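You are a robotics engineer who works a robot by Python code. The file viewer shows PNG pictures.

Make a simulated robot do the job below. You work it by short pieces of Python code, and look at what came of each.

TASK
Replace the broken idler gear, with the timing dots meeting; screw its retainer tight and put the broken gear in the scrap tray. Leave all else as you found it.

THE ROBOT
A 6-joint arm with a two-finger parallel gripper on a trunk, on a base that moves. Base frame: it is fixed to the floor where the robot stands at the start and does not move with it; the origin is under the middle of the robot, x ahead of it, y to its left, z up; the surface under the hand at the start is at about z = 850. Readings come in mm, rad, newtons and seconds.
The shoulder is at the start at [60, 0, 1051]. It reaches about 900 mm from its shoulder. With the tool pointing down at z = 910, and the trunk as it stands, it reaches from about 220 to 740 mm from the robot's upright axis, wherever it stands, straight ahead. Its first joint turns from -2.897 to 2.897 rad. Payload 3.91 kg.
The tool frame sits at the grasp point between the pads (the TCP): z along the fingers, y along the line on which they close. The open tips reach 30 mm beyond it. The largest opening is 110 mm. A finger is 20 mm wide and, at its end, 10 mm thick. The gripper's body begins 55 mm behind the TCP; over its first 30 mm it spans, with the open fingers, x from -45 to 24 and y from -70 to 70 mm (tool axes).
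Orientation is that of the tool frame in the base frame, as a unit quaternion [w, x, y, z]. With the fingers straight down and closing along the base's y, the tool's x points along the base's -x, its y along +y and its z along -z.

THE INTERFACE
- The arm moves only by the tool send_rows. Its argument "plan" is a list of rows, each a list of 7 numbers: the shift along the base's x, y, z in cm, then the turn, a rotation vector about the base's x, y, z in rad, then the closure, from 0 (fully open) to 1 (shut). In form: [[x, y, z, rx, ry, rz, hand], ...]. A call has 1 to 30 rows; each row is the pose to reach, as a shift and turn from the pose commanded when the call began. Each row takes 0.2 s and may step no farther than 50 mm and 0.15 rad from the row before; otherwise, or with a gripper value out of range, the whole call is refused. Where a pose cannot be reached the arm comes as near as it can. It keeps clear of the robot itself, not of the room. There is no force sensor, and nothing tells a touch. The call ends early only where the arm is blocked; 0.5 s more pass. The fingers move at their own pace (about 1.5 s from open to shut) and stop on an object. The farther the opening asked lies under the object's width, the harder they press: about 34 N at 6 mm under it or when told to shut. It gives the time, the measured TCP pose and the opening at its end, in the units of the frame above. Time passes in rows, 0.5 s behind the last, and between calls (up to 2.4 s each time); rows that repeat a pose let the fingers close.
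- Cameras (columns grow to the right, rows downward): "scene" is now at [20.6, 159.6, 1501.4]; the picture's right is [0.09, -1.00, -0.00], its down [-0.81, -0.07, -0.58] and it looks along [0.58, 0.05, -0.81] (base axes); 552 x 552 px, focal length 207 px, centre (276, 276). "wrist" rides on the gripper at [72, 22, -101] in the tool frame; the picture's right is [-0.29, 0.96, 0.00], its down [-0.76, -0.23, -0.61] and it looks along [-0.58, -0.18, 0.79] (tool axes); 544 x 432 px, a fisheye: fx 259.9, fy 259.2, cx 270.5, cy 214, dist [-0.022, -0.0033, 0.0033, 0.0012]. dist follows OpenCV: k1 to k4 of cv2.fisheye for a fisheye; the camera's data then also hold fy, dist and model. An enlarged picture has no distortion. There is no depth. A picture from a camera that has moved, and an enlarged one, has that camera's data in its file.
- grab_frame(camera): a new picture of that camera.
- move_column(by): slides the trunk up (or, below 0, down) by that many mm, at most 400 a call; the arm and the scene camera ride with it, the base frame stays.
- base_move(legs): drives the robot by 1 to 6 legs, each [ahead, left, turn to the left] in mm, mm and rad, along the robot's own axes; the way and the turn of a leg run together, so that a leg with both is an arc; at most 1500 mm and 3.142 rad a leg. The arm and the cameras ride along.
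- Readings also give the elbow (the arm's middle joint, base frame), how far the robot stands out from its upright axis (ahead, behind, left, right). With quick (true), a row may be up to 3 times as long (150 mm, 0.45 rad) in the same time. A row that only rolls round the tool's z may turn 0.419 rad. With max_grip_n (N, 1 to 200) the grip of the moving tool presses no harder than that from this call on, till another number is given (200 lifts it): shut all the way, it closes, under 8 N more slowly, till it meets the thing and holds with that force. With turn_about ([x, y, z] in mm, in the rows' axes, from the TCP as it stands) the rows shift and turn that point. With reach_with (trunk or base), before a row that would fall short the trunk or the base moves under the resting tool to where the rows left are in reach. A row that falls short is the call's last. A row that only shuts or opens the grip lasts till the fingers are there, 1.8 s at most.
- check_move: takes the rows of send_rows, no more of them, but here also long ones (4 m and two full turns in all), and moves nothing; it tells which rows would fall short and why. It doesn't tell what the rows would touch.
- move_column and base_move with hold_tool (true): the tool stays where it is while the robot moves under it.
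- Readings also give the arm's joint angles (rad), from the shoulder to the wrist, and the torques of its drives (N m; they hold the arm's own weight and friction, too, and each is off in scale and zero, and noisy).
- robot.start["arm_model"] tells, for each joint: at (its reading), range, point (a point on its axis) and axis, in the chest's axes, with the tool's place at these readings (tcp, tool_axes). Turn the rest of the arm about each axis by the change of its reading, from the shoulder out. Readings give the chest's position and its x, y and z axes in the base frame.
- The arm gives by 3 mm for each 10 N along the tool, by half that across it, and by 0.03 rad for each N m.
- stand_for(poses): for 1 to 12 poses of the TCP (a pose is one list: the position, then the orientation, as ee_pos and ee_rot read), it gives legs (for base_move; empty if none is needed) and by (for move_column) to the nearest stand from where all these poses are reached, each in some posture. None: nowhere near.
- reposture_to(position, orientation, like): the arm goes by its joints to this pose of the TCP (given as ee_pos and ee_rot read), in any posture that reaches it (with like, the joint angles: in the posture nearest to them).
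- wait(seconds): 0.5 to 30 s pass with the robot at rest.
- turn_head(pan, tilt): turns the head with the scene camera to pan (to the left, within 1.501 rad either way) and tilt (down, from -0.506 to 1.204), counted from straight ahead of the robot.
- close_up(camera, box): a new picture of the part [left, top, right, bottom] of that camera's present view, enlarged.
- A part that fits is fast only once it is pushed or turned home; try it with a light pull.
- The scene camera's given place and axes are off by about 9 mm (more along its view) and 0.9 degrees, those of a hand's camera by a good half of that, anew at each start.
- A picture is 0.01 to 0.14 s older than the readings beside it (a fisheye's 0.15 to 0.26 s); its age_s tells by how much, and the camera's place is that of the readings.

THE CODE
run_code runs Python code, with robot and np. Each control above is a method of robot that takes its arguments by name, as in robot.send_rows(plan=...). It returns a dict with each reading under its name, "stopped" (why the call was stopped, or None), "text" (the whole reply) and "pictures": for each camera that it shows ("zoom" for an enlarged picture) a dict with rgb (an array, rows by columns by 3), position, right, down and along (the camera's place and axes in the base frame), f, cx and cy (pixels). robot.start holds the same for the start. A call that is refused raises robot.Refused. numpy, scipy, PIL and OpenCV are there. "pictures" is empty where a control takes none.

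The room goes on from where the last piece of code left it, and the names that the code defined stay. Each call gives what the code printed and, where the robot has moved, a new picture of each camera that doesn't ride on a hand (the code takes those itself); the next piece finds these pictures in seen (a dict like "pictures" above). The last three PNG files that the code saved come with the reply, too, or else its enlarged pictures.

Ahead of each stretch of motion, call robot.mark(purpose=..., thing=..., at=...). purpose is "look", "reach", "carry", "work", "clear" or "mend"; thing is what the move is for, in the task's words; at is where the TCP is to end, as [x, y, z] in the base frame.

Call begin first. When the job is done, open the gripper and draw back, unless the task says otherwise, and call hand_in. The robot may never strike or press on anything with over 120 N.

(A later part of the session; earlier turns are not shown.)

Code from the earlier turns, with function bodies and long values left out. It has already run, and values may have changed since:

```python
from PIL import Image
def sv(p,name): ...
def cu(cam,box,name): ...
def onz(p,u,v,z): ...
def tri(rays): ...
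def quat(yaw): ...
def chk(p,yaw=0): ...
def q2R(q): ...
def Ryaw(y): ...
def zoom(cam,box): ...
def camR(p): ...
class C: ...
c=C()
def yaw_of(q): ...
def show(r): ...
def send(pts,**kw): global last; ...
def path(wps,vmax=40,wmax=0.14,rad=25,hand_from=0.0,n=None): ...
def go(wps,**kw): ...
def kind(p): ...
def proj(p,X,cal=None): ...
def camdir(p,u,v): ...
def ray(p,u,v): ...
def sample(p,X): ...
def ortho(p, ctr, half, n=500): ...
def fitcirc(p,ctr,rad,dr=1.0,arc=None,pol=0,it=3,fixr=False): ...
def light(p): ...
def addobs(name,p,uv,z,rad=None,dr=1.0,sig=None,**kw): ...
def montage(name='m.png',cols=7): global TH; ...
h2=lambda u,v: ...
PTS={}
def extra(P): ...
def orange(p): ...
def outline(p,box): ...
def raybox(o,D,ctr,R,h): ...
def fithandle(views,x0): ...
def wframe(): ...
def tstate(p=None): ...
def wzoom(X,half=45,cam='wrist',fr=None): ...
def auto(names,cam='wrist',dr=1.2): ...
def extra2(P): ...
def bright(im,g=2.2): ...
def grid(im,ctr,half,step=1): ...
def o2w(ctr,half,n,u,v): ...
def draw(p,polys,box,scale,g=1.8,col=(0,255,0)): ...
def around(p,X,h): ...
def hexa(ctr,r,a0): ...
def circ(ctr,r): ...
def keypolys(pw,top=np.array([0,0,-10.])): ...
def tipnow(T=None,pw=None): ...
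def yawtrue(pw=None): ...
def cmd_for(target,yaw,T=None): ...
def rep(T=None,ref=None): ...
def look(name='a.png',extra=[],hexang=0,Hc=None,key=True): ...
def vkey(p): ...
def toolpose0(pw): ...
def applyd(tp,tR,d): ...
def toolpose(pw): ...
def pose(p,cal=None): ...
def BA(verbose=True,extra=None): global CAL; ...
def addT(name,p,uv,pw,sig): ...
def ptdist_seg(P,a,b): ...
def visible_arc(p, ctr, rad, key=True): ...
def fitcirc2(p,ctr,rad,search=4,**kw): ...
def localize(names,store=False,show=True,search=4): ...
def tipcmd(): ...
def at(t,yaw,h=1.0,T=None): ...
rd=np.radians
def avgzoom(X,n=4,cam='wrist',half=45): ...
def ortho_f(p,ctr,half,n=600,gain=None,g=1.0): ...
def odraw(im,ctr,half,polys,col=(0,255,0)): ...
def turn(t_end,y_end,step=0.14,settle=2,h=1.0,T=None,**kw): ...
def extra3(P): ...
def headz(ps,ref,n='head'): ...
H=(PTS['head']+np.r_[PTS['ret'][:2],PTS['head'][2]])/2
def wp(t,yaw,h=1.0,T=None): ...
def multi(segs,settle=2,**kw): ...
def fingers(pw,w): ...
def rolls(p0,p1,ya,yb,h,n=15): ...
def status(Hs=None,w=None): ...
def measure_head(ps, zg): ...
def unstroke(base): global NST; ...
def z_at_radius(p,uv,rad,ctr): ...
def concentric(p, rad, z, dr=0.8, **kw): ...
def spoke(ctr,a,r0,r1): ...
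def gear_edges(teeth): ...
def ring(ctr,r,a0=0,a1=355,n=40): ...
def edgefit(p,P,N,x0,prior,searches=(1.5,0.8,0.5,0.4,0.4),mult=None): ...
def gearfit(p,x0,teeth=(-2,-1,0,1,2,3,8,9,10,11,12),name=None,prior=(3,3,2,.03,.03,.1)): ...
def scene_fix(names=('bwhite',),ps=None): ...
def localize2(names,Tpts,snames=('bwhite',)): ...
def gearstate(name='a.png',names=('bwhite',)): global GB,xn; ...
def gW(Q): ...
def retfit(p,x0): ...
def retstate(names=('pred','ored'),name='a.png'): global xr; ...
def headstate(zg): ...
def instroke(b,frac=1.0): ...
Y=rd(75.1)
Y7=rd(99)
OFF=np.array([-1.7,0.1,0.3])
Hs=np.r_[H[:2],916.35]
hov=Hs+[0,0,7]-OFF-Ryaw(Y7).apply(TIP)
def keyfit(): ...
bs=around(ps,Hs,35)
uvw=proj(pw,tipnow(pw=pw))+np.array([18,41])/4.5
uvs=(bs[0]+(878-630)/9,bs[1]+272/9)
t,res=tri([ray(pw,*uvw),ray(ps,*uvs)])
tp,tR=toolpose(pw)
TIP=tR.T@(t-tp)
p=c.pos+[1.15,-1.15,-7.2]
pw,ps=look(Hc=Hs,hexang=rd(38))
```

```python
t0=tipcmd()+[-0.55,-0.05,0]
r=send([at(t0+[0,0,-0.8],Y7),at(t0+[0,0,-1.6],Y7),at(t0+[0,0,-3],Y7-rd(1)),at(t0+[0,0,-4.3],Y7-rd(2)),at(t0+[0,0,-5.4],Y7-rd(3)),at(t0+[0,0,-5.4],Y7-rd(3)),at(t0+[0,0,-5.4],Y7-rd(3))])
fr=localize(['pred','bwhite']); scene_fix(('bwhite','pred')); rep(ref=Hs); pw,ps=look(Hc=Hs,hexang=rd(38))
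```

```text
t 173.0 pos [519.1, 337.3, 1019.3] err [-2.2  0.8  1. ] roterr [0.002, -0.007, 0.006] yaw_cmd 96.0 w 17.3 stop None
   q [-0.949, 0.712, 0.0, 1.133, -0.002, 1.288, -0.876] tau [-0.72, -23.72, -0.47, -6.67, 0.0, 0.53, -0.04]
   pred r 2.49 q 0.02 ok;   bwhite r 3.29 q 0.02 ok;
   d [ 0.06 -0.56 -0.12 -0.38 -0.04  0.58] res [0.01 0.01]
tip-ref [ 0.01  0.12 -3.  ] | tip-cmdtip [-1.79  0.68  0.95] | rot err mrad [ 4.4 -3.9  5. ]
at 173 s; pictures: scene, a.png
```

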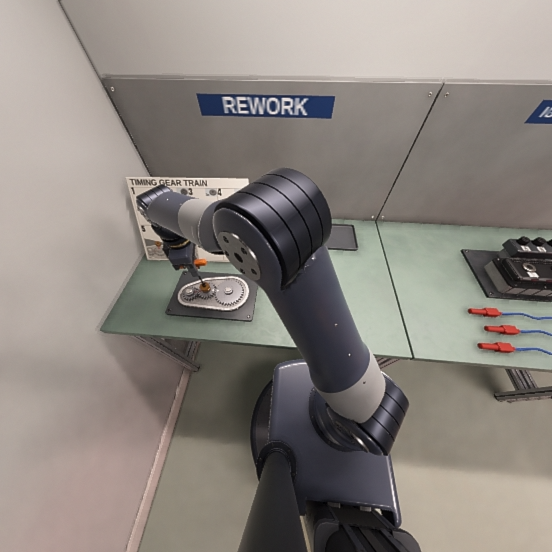

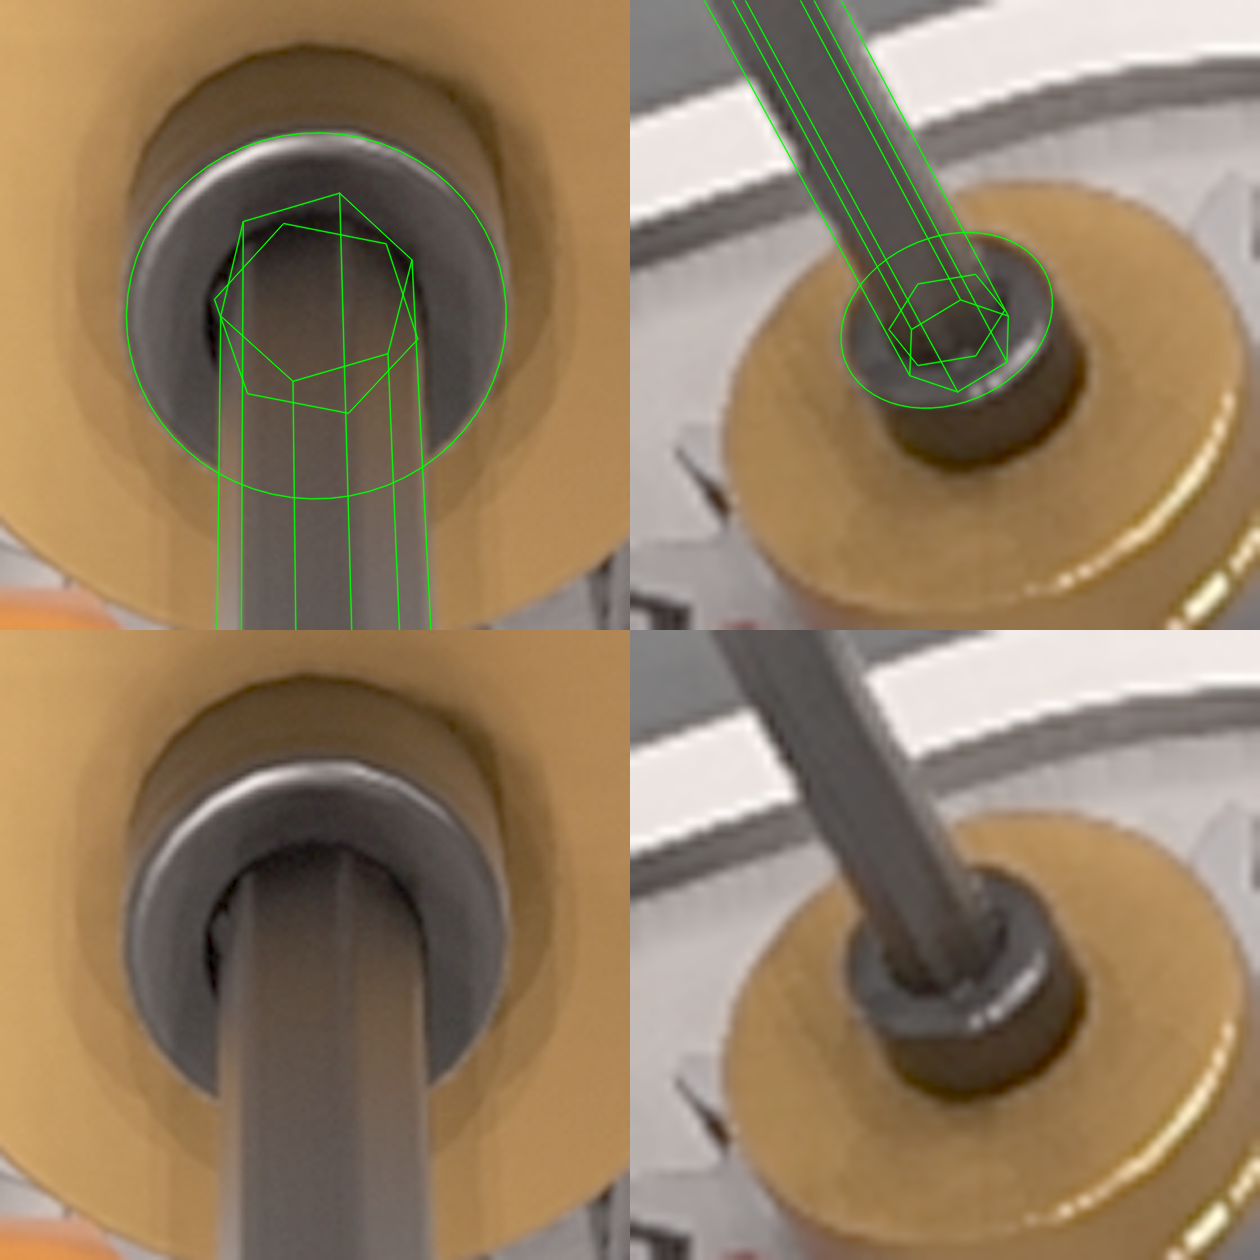

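```python
robot.mark(purpose='work',thing='retainer screw: tighten',at=[519,337,1018])
t0=tipcmd()+[0.25,0.25,-0.9]
def handle_pic(): return zoom('wrist',[200,130,360,290])
HP0=handle_pic()
r=turn(t0,rd(40),settle=1)
while abs(r['joint torques'][6])<0.25 and c.yaw>rd(-60):
    t0=t0+[0,0,-0.04]
    r=turn(t0,c.yaw-rd(10),step=0.09,settle=1)
HP=handle_pic(); Image.fromarray(np.hstack([HP0['rgb'],HP['rgb']])).save('b.png')
fr=localize(['pred','bwhite']); scene_fix(('bwhite','pred')); rep(ref=H); pw,ps=look(Hc=H,hexang=c.yaw)
```

```text
t 174.8 pos [520.5, 337.2, 1018.1] err [-0.7  0.7  0.7] roterr [-0.004, -0.001, 0.002] yaw_cmd 40.0 w 17.3 stop None
   q [-0.949, 0.721, 0.0, 1.126, 0.0, 1.297, 0.105] tau [-0.82, -24.32, -0.36, -7.21, 0.19, 0.46, 0.0]
t 175.5 pos [520.1, 337.3, 1018.0] err [-1.   0.8  0.6] roterr [-0.003, -0.003, -0.002] yaw_cmd 30.0 w 17.3 stop None
   q [-0.951, 0.719, 0.0, 1.127, -0.003, 1.295, 0.284] tau [-1.68, -24.83, -0.49, -7.74, 0.07, 0.27, 0.05]
t 176.4 pos [520.2, 337.1, 1017.9] err [-0.8  0.6  0.5] roterr [-0.002, -0.0, -0.003] yaw_cmd 20.0 w 17.3 stop None
   q [-0.949, 0.719, 0.0, 1.129, -0.002, 1.293, 0.459] tau [-1.97, -23.87, -0.44, -7.65, 0.05, 0.45, 0.08]
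t 177.0 pos [520.4, 337.2, 1017.9] err [-0.6  0.6  0.6] roterr [-0.004, 0.004, 0.006] yaw_cmd 10.0 w 17.3 stop None
   q [-0.949, 0.721, 0.0, 1.126, 0.0, 1.299, 0.625] tau [-1.91, -24.32, -0.67, -7.11, 0.24, 0.39, 0.04]
t 177.7 pos [519.6, 337.8, 1018.7] err [-1.3  1.2  1.4] roterr [-0.004, -0.004, 0.004] yaw_cmd -0.0 w 17.3 stop None
   q [-0.951, 0.719, 0.0, 1.127, -0.005, 1.295, 0.805] tau [-2.14, -24.93, -0.59, -7.52, 0.1, 0.22, 0.05]
t 178.5 pos [518.9, 337.8, 1017.8] err [-1.9  1.2  0.6] roterr [0.0, 0.0, -0.002] yaw_cmd -10.0 w 17.3 stop None
   q [-0.949, 0.716, 0.0, 1.134, 0.0, 1.288, 0.981] tau [-1.71, -24.99, -0.64, -8.13, 0.04, 0.19, 0.08]
t 179.2 pos [518.8, 337.9, 1017.7] err [-2.   1.2  0.5] roterr [0.002, -0.002, -0.003] yaw_cmd -20.0 w 17.3 stop None
   q [-0.949, 0.716, 0.0, 1.133, 0.0, 1.29, 1.157] tau [-1.8, -24.91, -0.45, -7.31, 0.1, 0.19, 0.07]
t 179.9 pos [518.6, 338.1, 1017.7] err [-2.1  1.3  0.5] roterr [0.001, -0.002, -0.0] yaw_cmd -30.0 w 17.3 stop None
   q [-0.951, 0.716, 0.0, 1.133, -0.003, 1.288, 1.332] tau [-1.16, -24.17, -0.43, -7.99, 0.29, 0.41, 0.06]
t 180.6 pos [518.8, 338.2, 1017.8] err [-1.9  1.4  0.7] roterr [-0.001, -0.002, -0.002] yaw_cmd -40.0 w 17.3 stop None
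   q [-0.951, 0.717, 0.0, 1.131, -0.002, 1.292, 1.508] tau [-1.87, -26.6, -0.32, -8.12, 0.08, 0.23, 0.07]
t 181.3 pos [518.9, 338.3, 1017.8] err [-1.8  1.4  0.7] roterr [-0.003, -0.001, -0.003] yaw_cmd -50.0 w 17.3 stop None
   q [-0.951, 0.717, 0.0, 1.129, -0.002, 1.293, 1.679] tau [-2.12, -24.92, -0.23, -7.5, 0.08, 0.15, 0.12]
t 182.0 pos [518.7, 338.0, 1017.8] err [-2.   1.   0.8] roterr [-0.001, -0.002, -0.0] yaw_cmd -60.0 w 17.3 stop None
   q [-0.949, 0.716, 0.0, 1.134, 0.0, 1.288, 1.852] tau [-0.5, -24.97, -0.4, -7.39, 0.12, 0.51, 0.13]
   pred r 2.38 q 0.08 ok;   bwhite r 3.19 q 0.15 REJ;
   d [-0.84 -0.26 -0.   -0.14  0.41  0.12] res [0.01]
tip-ref [-1.29 -0.54 -6.27] | tip-cmdtip [-3.33 -0.23 -1.35] | rot err mrad [ 1.8 -1.5 -0.8]
at 182 s; pictures: scene, b.png, a.png
```

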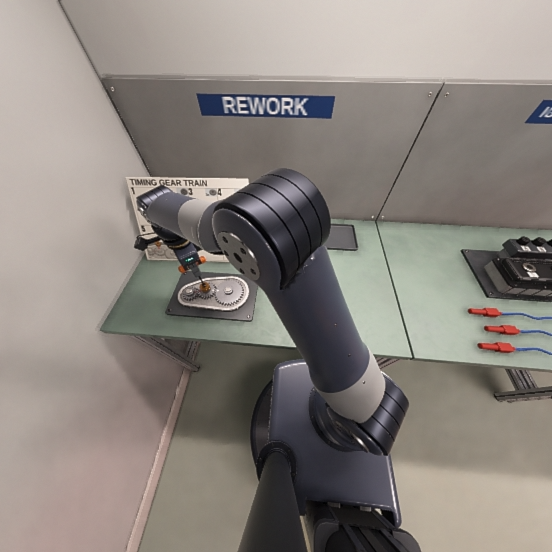

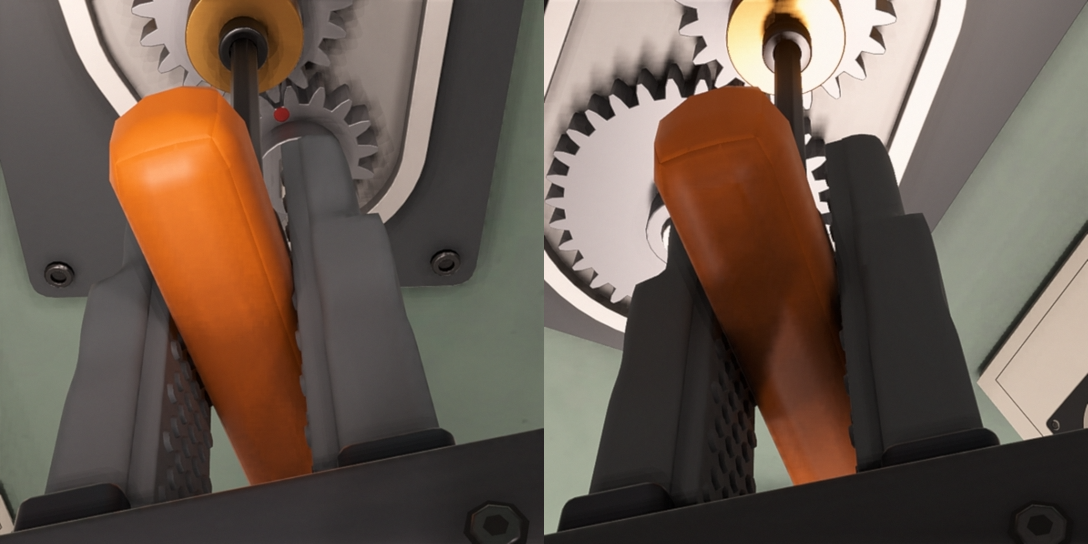

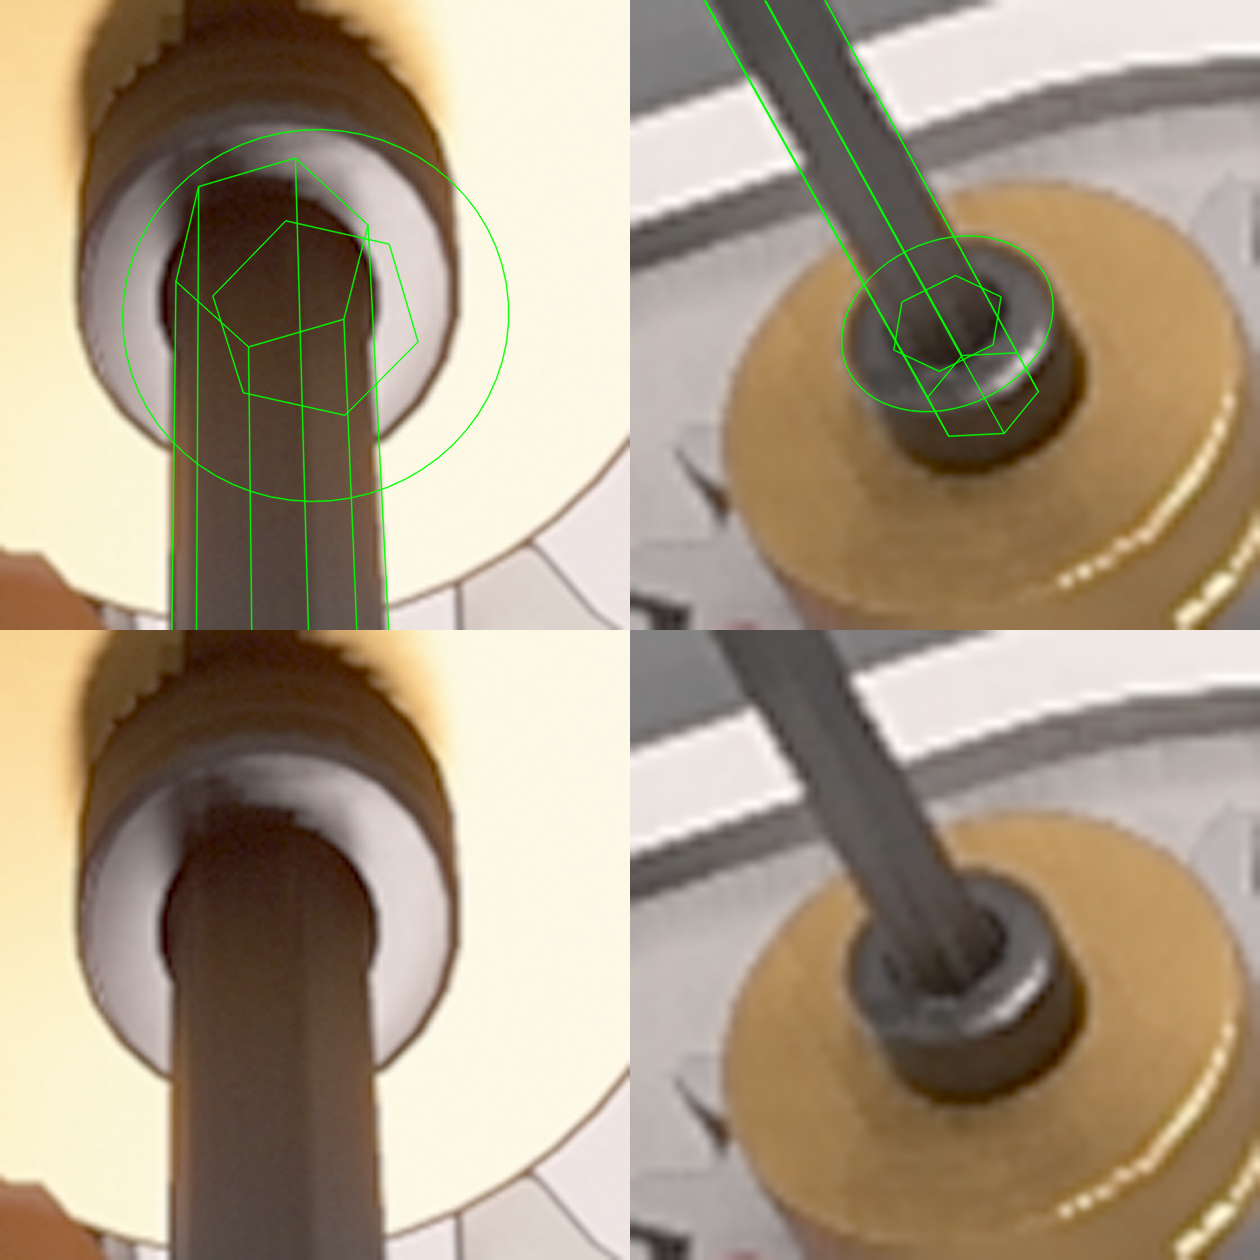

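```python
t0=t0+[0.1,0.1,-0.6]
while abs(r['joint torques'][6])<0.4 and c.yaw>rd(-110) and r['grip_width']<18.3:
    r=turn(t0,c.yaw-rd(5),step=0.09,settle=1)
HP=handle_pic(); Image.fromarray(np.hstack([HP0['rgb'],HP['rgb']])).save('b.png')
fr=localize(['pred','head']); scene_fix(('bwhite','pred')); rep(ref=H); pw,ps=look(Hc=H,hexang=c.yaw)
```

```text
t 182.4 pos [518.7, 338.0, 1017.8] err [-2.1  0.9  1.4] roterr [0.001, -0.003, 0.006] yaw_cmd -65.0 w 17.3 stop None
   q [-0.949, 0.716, 0.0, 1.133, 0.0, 1.288, 1.932] tau [-1.1, -22.46, -0.41, -7.12, 0.28, 0.45, 0.19]
t 183.1 pos [519.2, 338.1, 1017.8] err [-1.6  0.9  1.4] roterr [0.001, 0.002, 0.004] yaw_cmd -70.0 w 17.3 stop None
   q [-0.948, 0.717, 0.0, 1.129, 0.003, 1.293, 2.019] tau [-1.87, -23.56, -0.4, -7.17, 0.32, 0.58, 0.15]
t 183.6 pos [518.9, 338.2, 1017.8] err [-1.9  1.   1.4] roterr [0.0, 0.0, 0.005] yaw_cmd -75.0 w 17.3 stop None
   q [-0.949, 0.717, 0.0, 1.131, 0.002, 1.292, 2.108] tau [-1.92, -24.48, -0.51, -7.25, 0.16, 0.33, 0.18]
t 184.1 pos [519.1, 338.2, 1017.8] err [-1.7  1.   1.4] roterr [-0.0, 0.003, 0.005] yaw_cmd -80.0 w 17.3 stop None
   q [-0.948, 0.719, 0.0, 1.127, 0.002, 1.293, 2.194] tau [-0.66, -23.57, -0.58, -8.48, 0.07, 0.12, 0.23]
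t 184.8 pos [519.1, 338.1, 1017.7] err [-1.7  0.8  1.3] roterr [0.003, 0.003, 0.003] yaw_cmd -85.0 w 17.3 stop None
   q [-0.949, 0.719, 0.0, 1.129, 0.003, 1.292, 2.281] tau [-1.94, -22.93, -0.44, -6.73, 0.16, 0.09, 0.29]
t 185.4 pos [518.9, 338.2, 1017.7] err [-1.9  0.9  1.3] roterr [0.0, -0.003, 0.006] yaw_cmd -90.0 w 17.3 stop None
   q [-0.949, 0.717, 0.0, 1.131, 0.0, 1.292, 2.368] tau [-1.98, -24.62, -0.58, -7.32, 0.21, 0.11, 0.27]
t 185.9 pos [518.8, 338.3, 1017.7] err [-2.   1.   1.3] roterr [-0.0, -0.003, 0.001] yaw_cmd -95.0 w 17.3 stop None
   q [-0.951, 0.717, 0.0, 1.133, 0.0, 1.29, 2.461] tau [-1.89, -24.35, -0.29, -7.72, 0.23, 0.31, 0.33]
t 186.4 pos [518.7, 338.3, 1017.7] err [-2.2  0.9  1.3] roterr [-0.0, -0.003, 0.009] yaw_cmd -100.0 w 17.3 stop None
   q [-0.951, 0.717, 0.0, 1.133, -0.002, 1.288, 2.545] tau [-2.21, -22.45, -0.46, -7.05, 0.23, 0.3, 0.36]
t 186.9 pos [518.1, 338.3, 1017.7] err [-2.8  0.9  1.3] roterr [-0.001, -0.006, 0.006] yaw_cmd -105.0 w 17.3 stop None
   q [-0.951, 0.717, 0.0, 1.133, -0.003, 1.288, 2.635] tau [-2.35, -22.38, -0.81, -6.2, 0.2, 0.34, 0.36]
t 187.5 pos [518.0, 338.4, 1017.7] err [-2.9  1.   1.3] roterr [0.001, -0.004, 0.004] yaw_cmd -110.0 w 17.3 stop None
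   q [-0.953, 0.717, 0.0, 1.133, -0.003, 1.288, 2.723] tau [-2.24, -22.76, -0.32, -6.04, 0.29, 0.26, 0.37]
t 188.0 pos [518.0, 338.4, 1017.6] err [-3.   0.9  1.2] roterr [-0.001, -0.006, 0.009] yaw_cmd -115.0 w 17.3 stop None
   q [-0.953, 0.717, 0.0, 1.133, -0.003, 1.288, 2.806] tau [-2.22, -22.25, -0.56, -6.37, 0.3, 0.37, 0.46]
   pred r 2.51 q 0.03 ok;   head r 6.46 q 0.16 REJ;
   d [-1.22  0.14  0.08  0.11  0.57  0.15] res [0.01]
tip-ref [-1.68 -0.42 -4.12] | tip-cmdtip [-3.82 -0.21  1.41] | rot err mrad [-2.3 -5.  10.2]
at 188 s; pictures: scene, b.png, a.png
```

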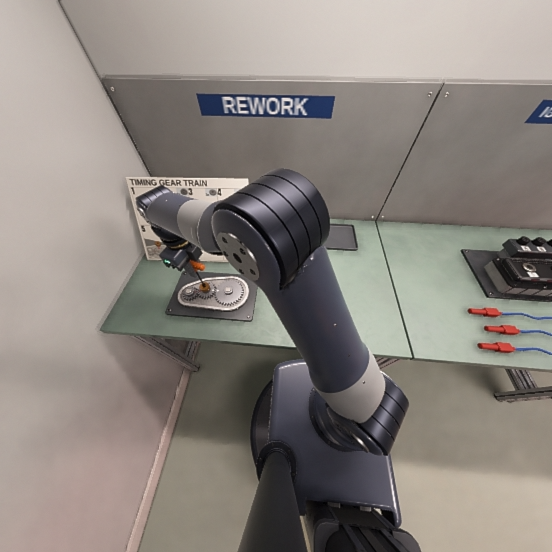

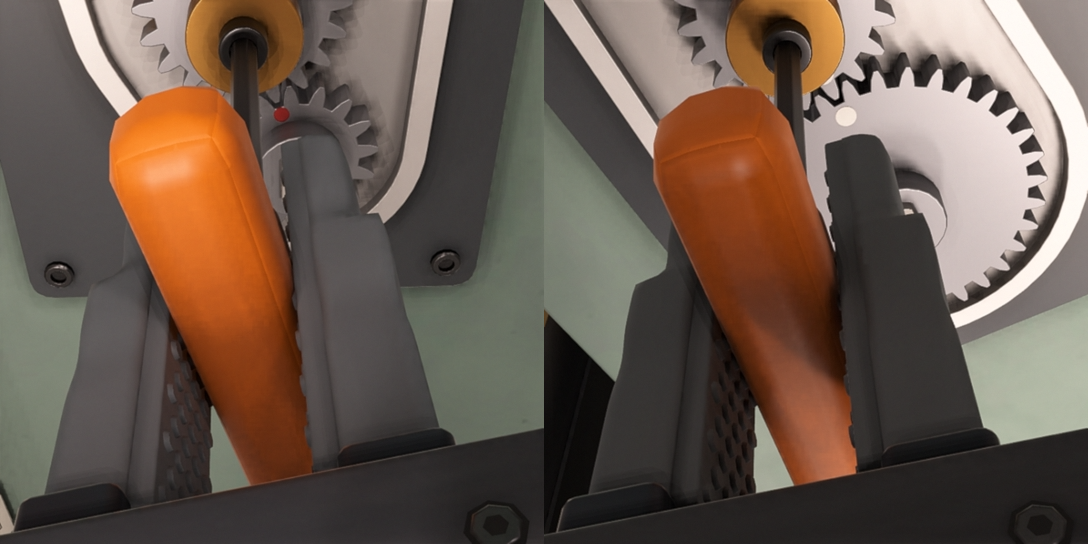

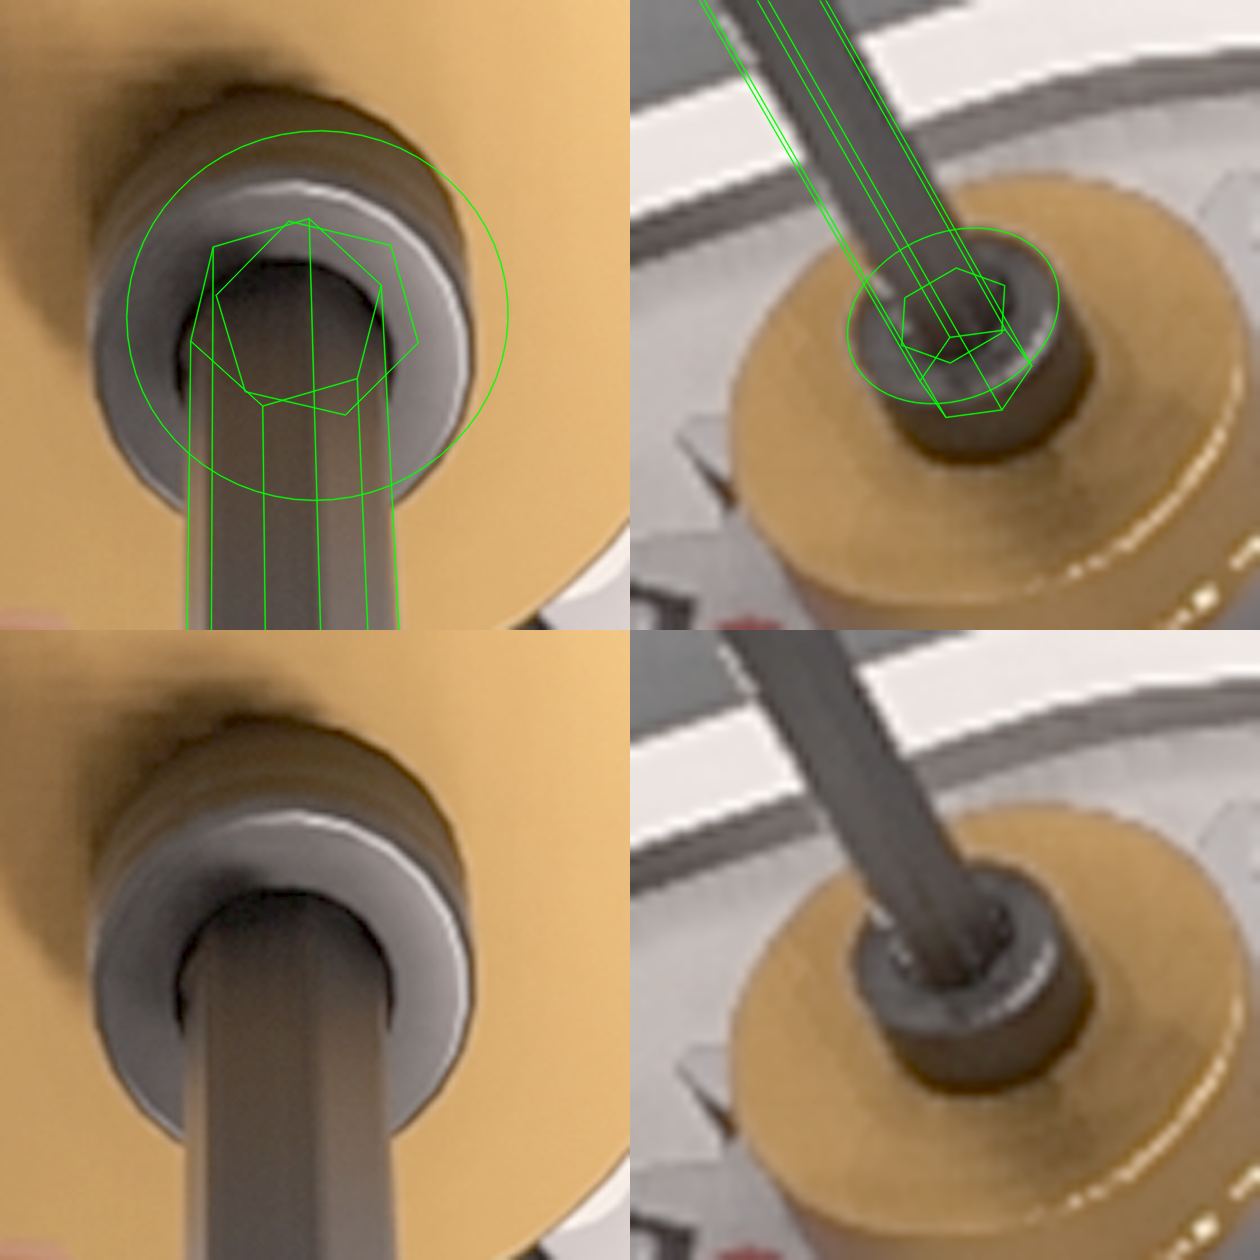

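```python
r=turn(t0,rd(-124),step=0.09,settle=2)
r=turn(t0+[0,0,1.0],rd(-120),step=0.09,settle=1)
```

```text
t 188.9 pos [518.2, 338.3, 1017.6] err [-2.8  0.8  1.2] roterr [-0.001, -0.003, 0.004] yaw_cmd -124.0 w 17.3 stop None
   q [-0.951, 0.717, 0.0, 1.131, -0.002, 1.288, 2.965] tau [-2.01, -22.25, -0.51, -6.17, 0.31, 0.36, 0.48]
t 189.5 pos [518.0, 338.4, 1017.7] err [-3.   0.9  0.3] roterr [-0.001, -0.005, -0.006] yaw_cmd -120.0 w 17.3 stop None
   q [-0.953, 0.716, 0.0, 1.133, -0.003, 1.288, 2.908] tau [-1.79, -25.89, -0.35, -7.88, 0.15, 0.24, 0.04]
at 189 s; pictures: scene
```

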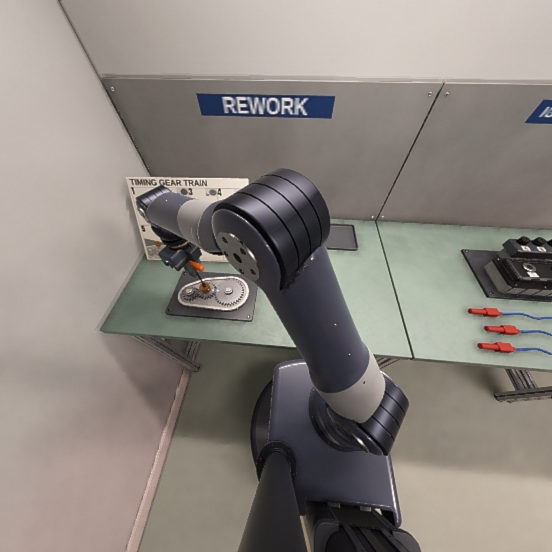

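```python
ta=tipcmd(); print(ta)
up=ta+[0,0,6.3]; Y8=rd(-0.5)
pts=[at(ta+[0,0,3],c.yaw),at(up,c.yaw)]
ys=np.linspace(c.yaw,Y8,7)[1:]
pA=at(up,c.yaw)[0]; pB=at(up,Y8)[0]
pts+=[(pA+(pB-pA)*(i+1)/6,y,1.0) for i,y in enumerate(ys)]
pts+=[at(up-[0,0,0.6],Y8)]*4
r=send(pts)
Hs=np.r_[H[:2],915.8]; PTS['head']=Hs.copy()
fr=localize(['pred','bwhite','ored','owhite','head']); scene_fix(('bwhite','pred')); rep(ref=Hs); pw,ps=look(Hc=Hs,hexang=rd(-1.5))
```

```text
[521.22 337.08 911.5 ]
t 191.9 pos [518.5, 338.2, 1024.9] err [-2.5  1.5  1.8] roterr [-0.002, -0.002, -0.001] yaw_cmd -0.5 w 17.3 stop None
   q [-0.951, 0.71, 0.0, 1.122, 0.0, 1.307, 0.817] tau [-1.05, -24.68, -0.42, -7.92, 0.0, 0.11, 0.1]
   pred r 2.47 q 0.02 ok;   bwhite r 3.44 q 0.02 ok;   ored r 3.37 q 0.00 ok;   owhite r 3.44 q 0.02 ok;   head r 6.31 q 0.05 ok;
   d [-0.58  0.57 -0.84 -1.78 -2.05  0.15] res [0.06 0.12 0.03 0.08 0.32]
tip-ref [-1.05  0.55  1.89] | tip-cmdtip [-3.19  0.75  0.49] | rot err mrad [-1.3 -3.1 -2.6]
at 192 s; pictures: scene, a.png
```

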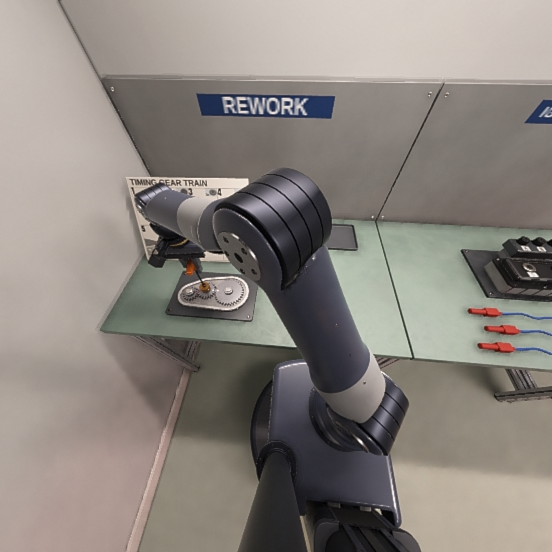

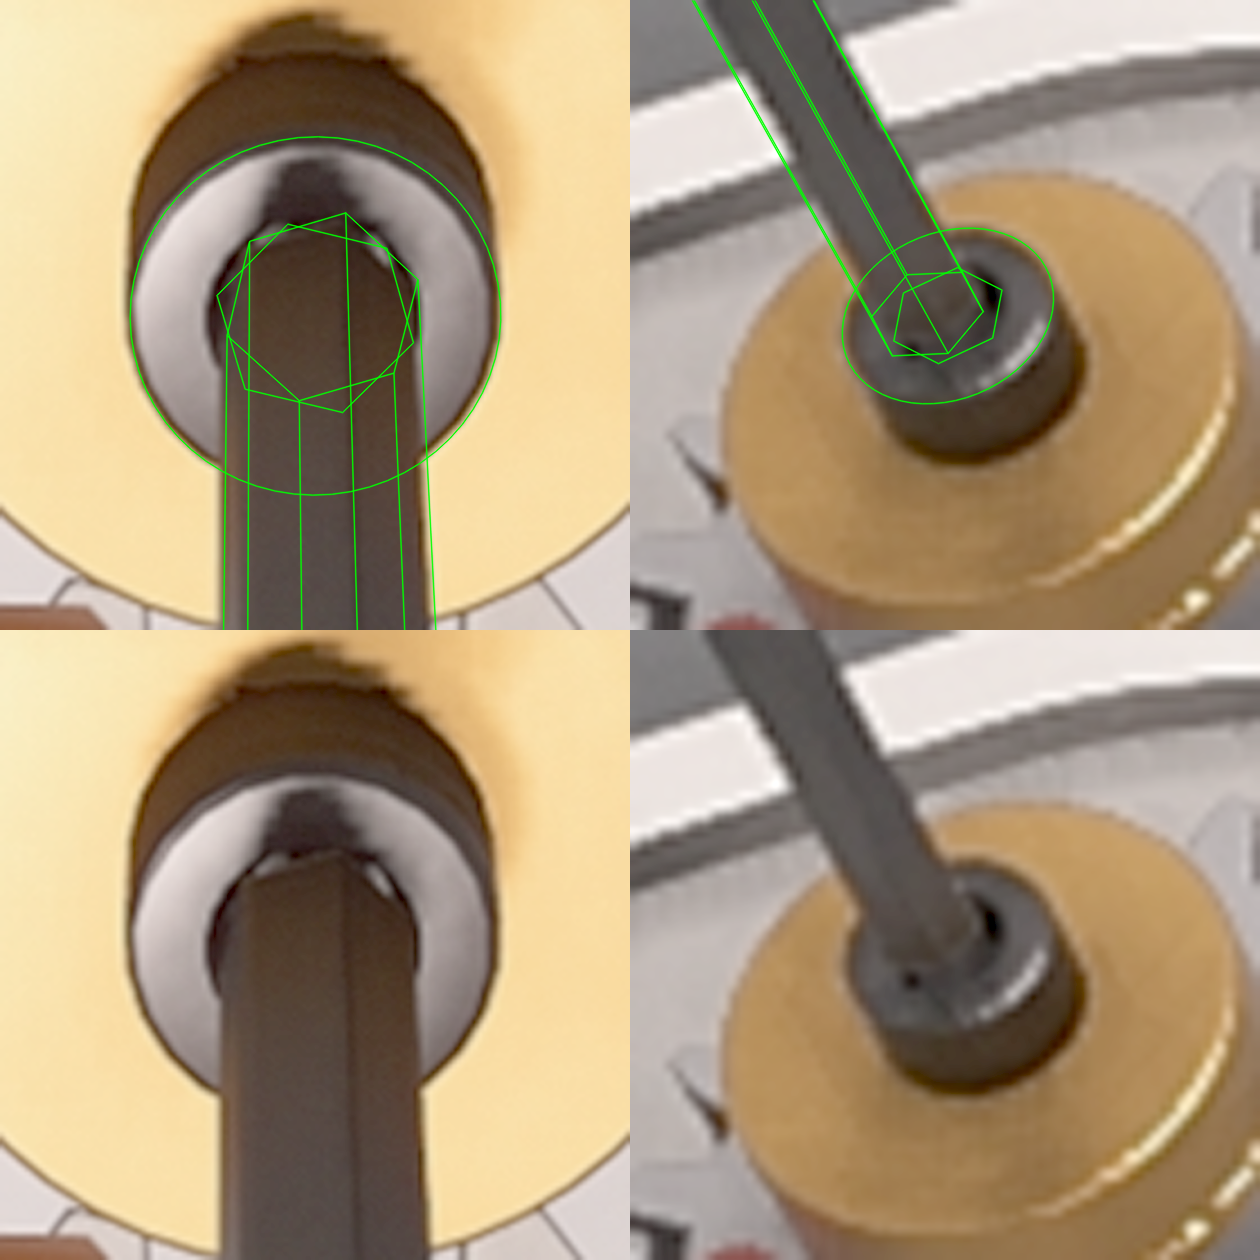

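```python
t0=tipcmd()+[0.6,-0.35,0]
r=send([at(t0+[0,0,-0.6],Y8),at(t0+[0,0,-1.4],Y8),at(t0+[0,0,-2.8],Y8-rd(0.5)),at(t0+[0,0,-4.2],Y8-rd(1)),at(t0+[0,0,-5.6],Y8-rd(1.5)),at(t0+[0,0,-5.6],Y8-rd(1.5)),at(t0+[0,0,-5.6],Y8-rd(1.5))])
fr=localize(['pred','bwhite','ored','owhite']); scene_fix(('bwhite','pred')); tt=rep(ref=H); pw,ps=look(Hc=H,hexang=rd(-1.5))
```

```text
t 193.4 pos [519.4, 337.5, 1020.4] err [-2.2  1.1  2.9] roterr [0.0, 0.0, 0.005] yaw_cmd -2.0 w 17.3 stop None
   q [-0.946, 0.716, 0.0, 1.126, 0.003, 1.299, 0.829] tau [-1.05, -20.89, -0.53, -6.32, -0.14, 0.02, 0.07]
   pred r 2.47 q 0.02 ok;   bwhite r 3.43 q 0.02 ok;   ored r 3.37 q 0.01 ok;   owhite r 3.43 q 0.02 ok;
   d [-0.29 -0.32  0.22  0.1   0.2  -1.02] res [0.04 0.04 0.01 0.09]
tip-ref [ 0.04  0.14 -1.21] | tip-cmdtip [-2.7   0.69  3.22] | rot err mrad [3.2 2.9 5. ]
at 193 s; pictures: scene, a.png
```

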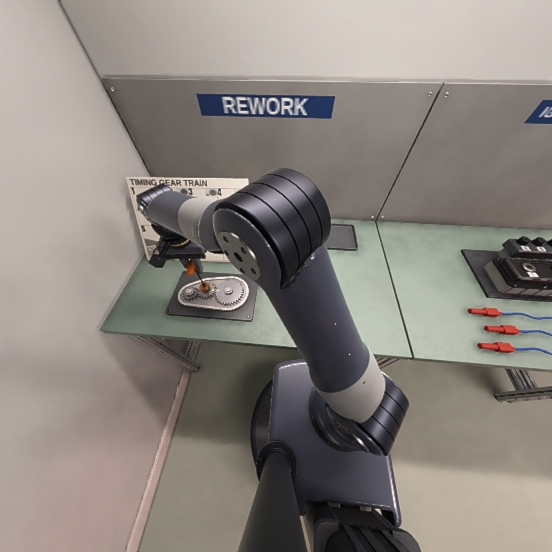

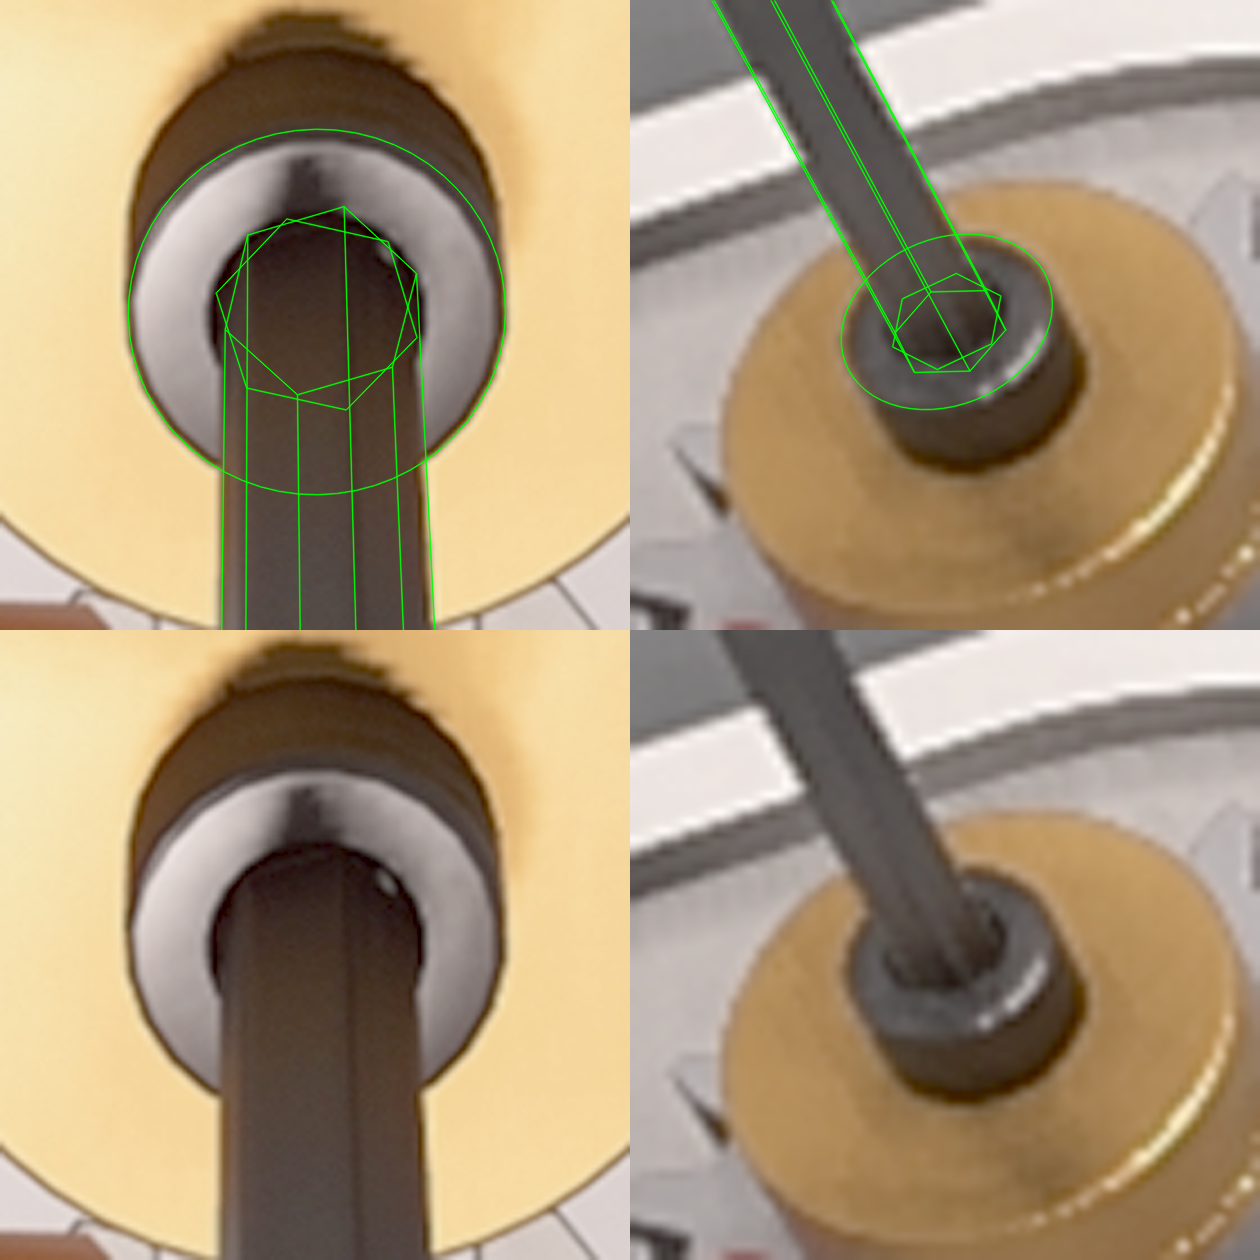

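```python
t0=tipcmd()
r=send([at(t0,rd(a)) for a in (-0.5,1,2.5,2.5,2.5)])
fr=localize(['pred','bwhite','ored','owhite']); scene_fix(('bwhite','pred')); tt=rep(ref=H); pw,ps=look(Hc=H,hexang=rd(0))
```

```text
t 194.5 pos [520.4, 337.8, 1019.7] err [-1.2  1.5  2.2] roterr [0.006, 0.002, 0.004] yaw_cmd 2.5 w 17.3 stop None
   q [-0.944, 0.716, 0.0, 1.133, 0.007, 1.29, 0.75] tau [0.08, -23.61, -0.6, -7.58, -0.33, 0.33, 0.02]
   pred r 2.45 q 0.02 ok;   bwhite r 3.40 q 0.02 ok;   ored r 3.37 q 0.02 ok;   owhite r 3.41 q 0.02 ok;
   d [ 0.31 -0.61  2.04  0.31 -0.09 -4.02] res [0.05 0.06 0.06 0.06]
tip-ref [ 0.07 -0.08 -3.02] | tip-cmdtip [-2.67  0.47  1.4 ] | rot err mrad [ 7.   3.8 -2. ]
at 195 s; pictures: scene, a.png
```

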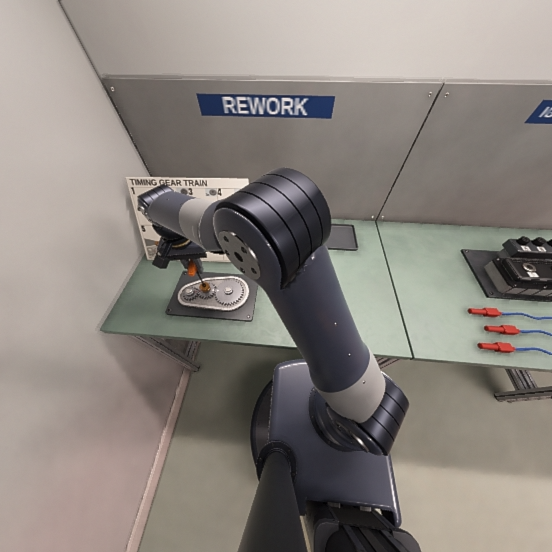

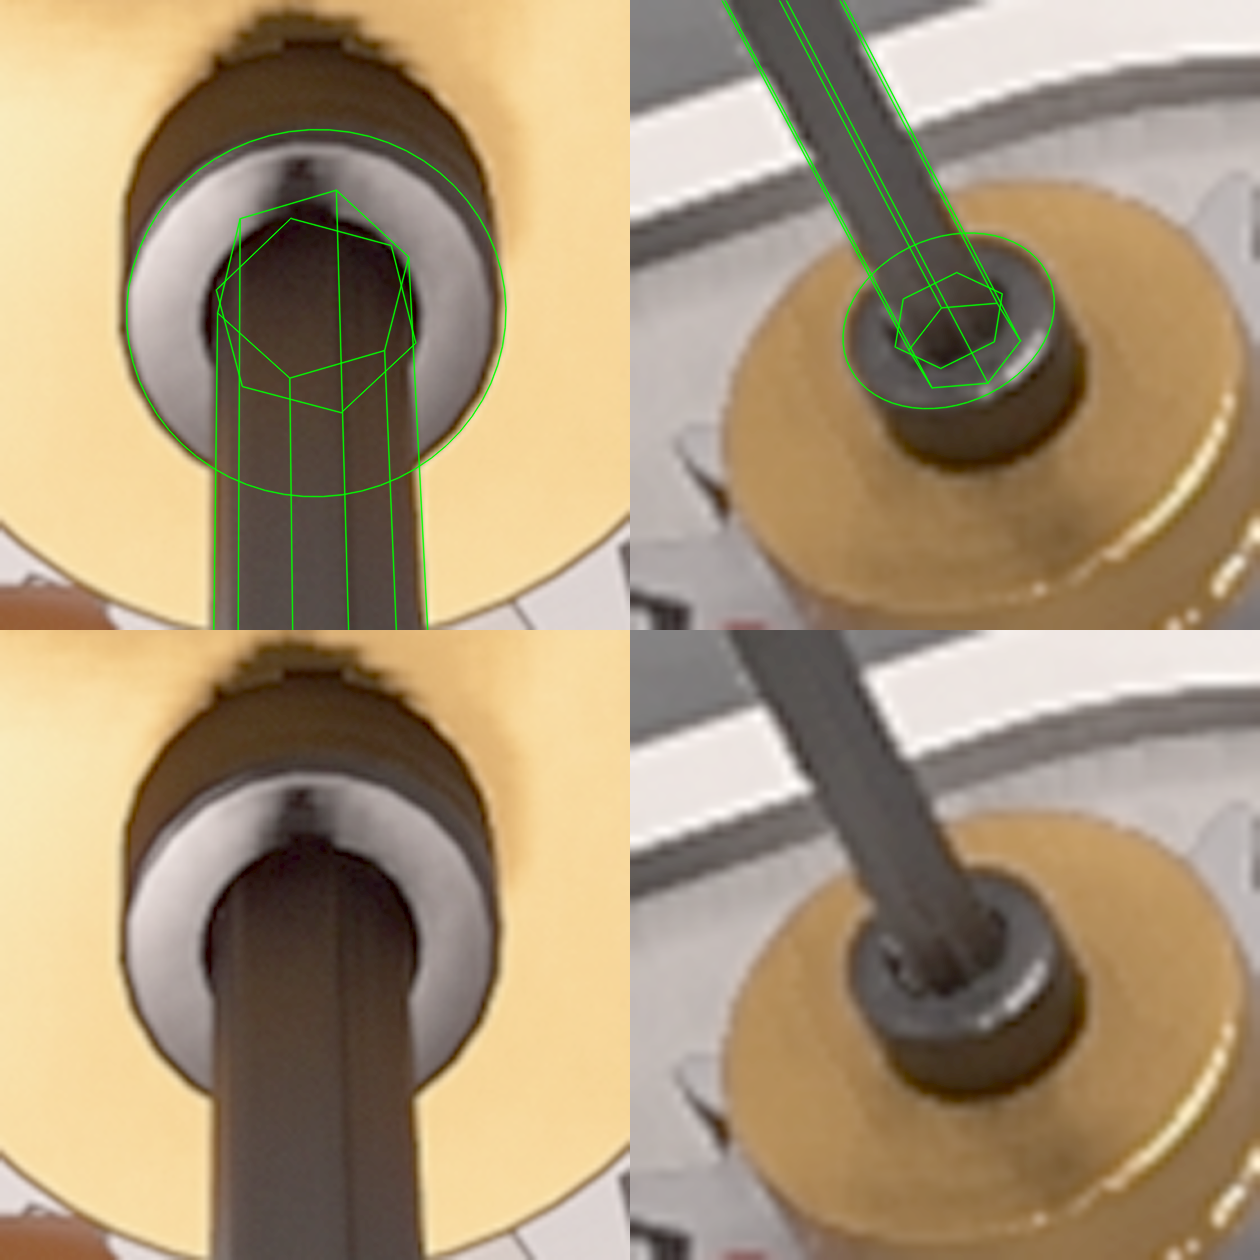

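```python
t0=tipcmd()+[-0.25,0.15,-0.8]
r=turn(t0,rd(-10),step=0.09,settle=1); hist=[r['joint torques'][6]]
while hist[-1]<0.8 and c.yaw>rd(-100) and r['grip_width']<18.0 and not r['stopped']:
    r=turn(t0,c.yaw-rd(8),step=0.08,settle=1); hist.append(r['joint torques'][6])
    if hist[-1]<max(hist)-0.15: break
print(hist)
HP=handle_pic(); Image.fromarray(np.hstack([HP0['rgb'],HP['rgb']])).save('b.png')
```

```text
t 195.5 pos [519.0, 336.6, 1019.5] err [-2.3  0.1  2.8] roterr [0.004, -0.004, 0.01] yaw_cmd -10.0 w 17.3 stop None
   q [-0.948, 0.712, 0.0, 1.136, 0.002, 1.286, 0.963] tau [-0.79, -22.95, -0.46, -6.06, -0.14, 0.57, 0.51]
t 196.2 pos [518.9, 336.6, 1019.5] err [-2.3  0.   2.8] roterr [0.006, -0.003, 0.017] yaw_cmd -18.0 w 17.3 stop None
   q [-0.948, 0.712, 0.0, 1.136, 0.002, 1.286, 1.1] tau [-0.64, -22.96, -0.55, -5.57, -0.08, 0.64, 0.57]
t 197.0 pos [519.6, 336.9, 1017.5] err [-1.6  0.3  0.8] roterr [0.001, -0.004, 0.014] yaw_cmd -26.0 w 17.3 stop None
   q [-0.951, 0.716, 0.0, 1.131, -0.002, 1.292, 1.244] tau [0.01, -21.61, -0.68, -6.73, 0.16, 0.26, 0.63]
t 197.8 pos [520.1, 336.9, 1017.5] err [-1.1  0.2  0.8] roterr [0.001, 0.002, 0.011] yaw_cmd -34.0 w 17.3 stop None
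   q [-0.948, 0.719, 0.0, 1.126, 0.002, 1.297, 1.384] tau [-0.16, -21.8, -0.64, -6.87, 0.13, 0.36, 0.66]
t 198.5 pos [520.1, 337.1, 1017.5] err [-1.   0.4  0.8] roterr [-0.002, 0.001, 0.015] yaw_cmd -42.0 w 17.3 stop None
   q [-0.949, 0.719, 0.0, 1.126, 0.002, 1.297, 1.52] tau [-0.33, -22.3, -0.31, -6.31, 0.11, 0.1, 0.62]
t 199.1 pos [520.4, 337.7, 1017.9] err [-0.7  0.9  1.2] roterr [0.004, 0.003, 0.021] yaw_cmd -50.0 w 17.3 stop None
   q [-0.946, 0.717, 0.0, 1.129, 0.007, 1.295, 1.649] tau [0.58, -21.8, -0.62, -6.07, -0.08, 0.59, 0.77]
t 199.9 pos [520.4, 337.9, 1018.3] err [-0.7  1.   1.6] roterr [-0.003, -0.001, 0.018] yaw_cmd -58.0 w 17.3 stop None
   q [-0.949, 0.717, 0.0, 1.129, 0.0, 1.293, 1.798] tau [-1.05, -21.94, -0.54, -6.22, 0.04, 0.78, 0.82]
[0.51, 0.57, 0.63, 0.66, 0.62, 0.77, 0.82]
at 200 s; pictures: scene, b.png
```

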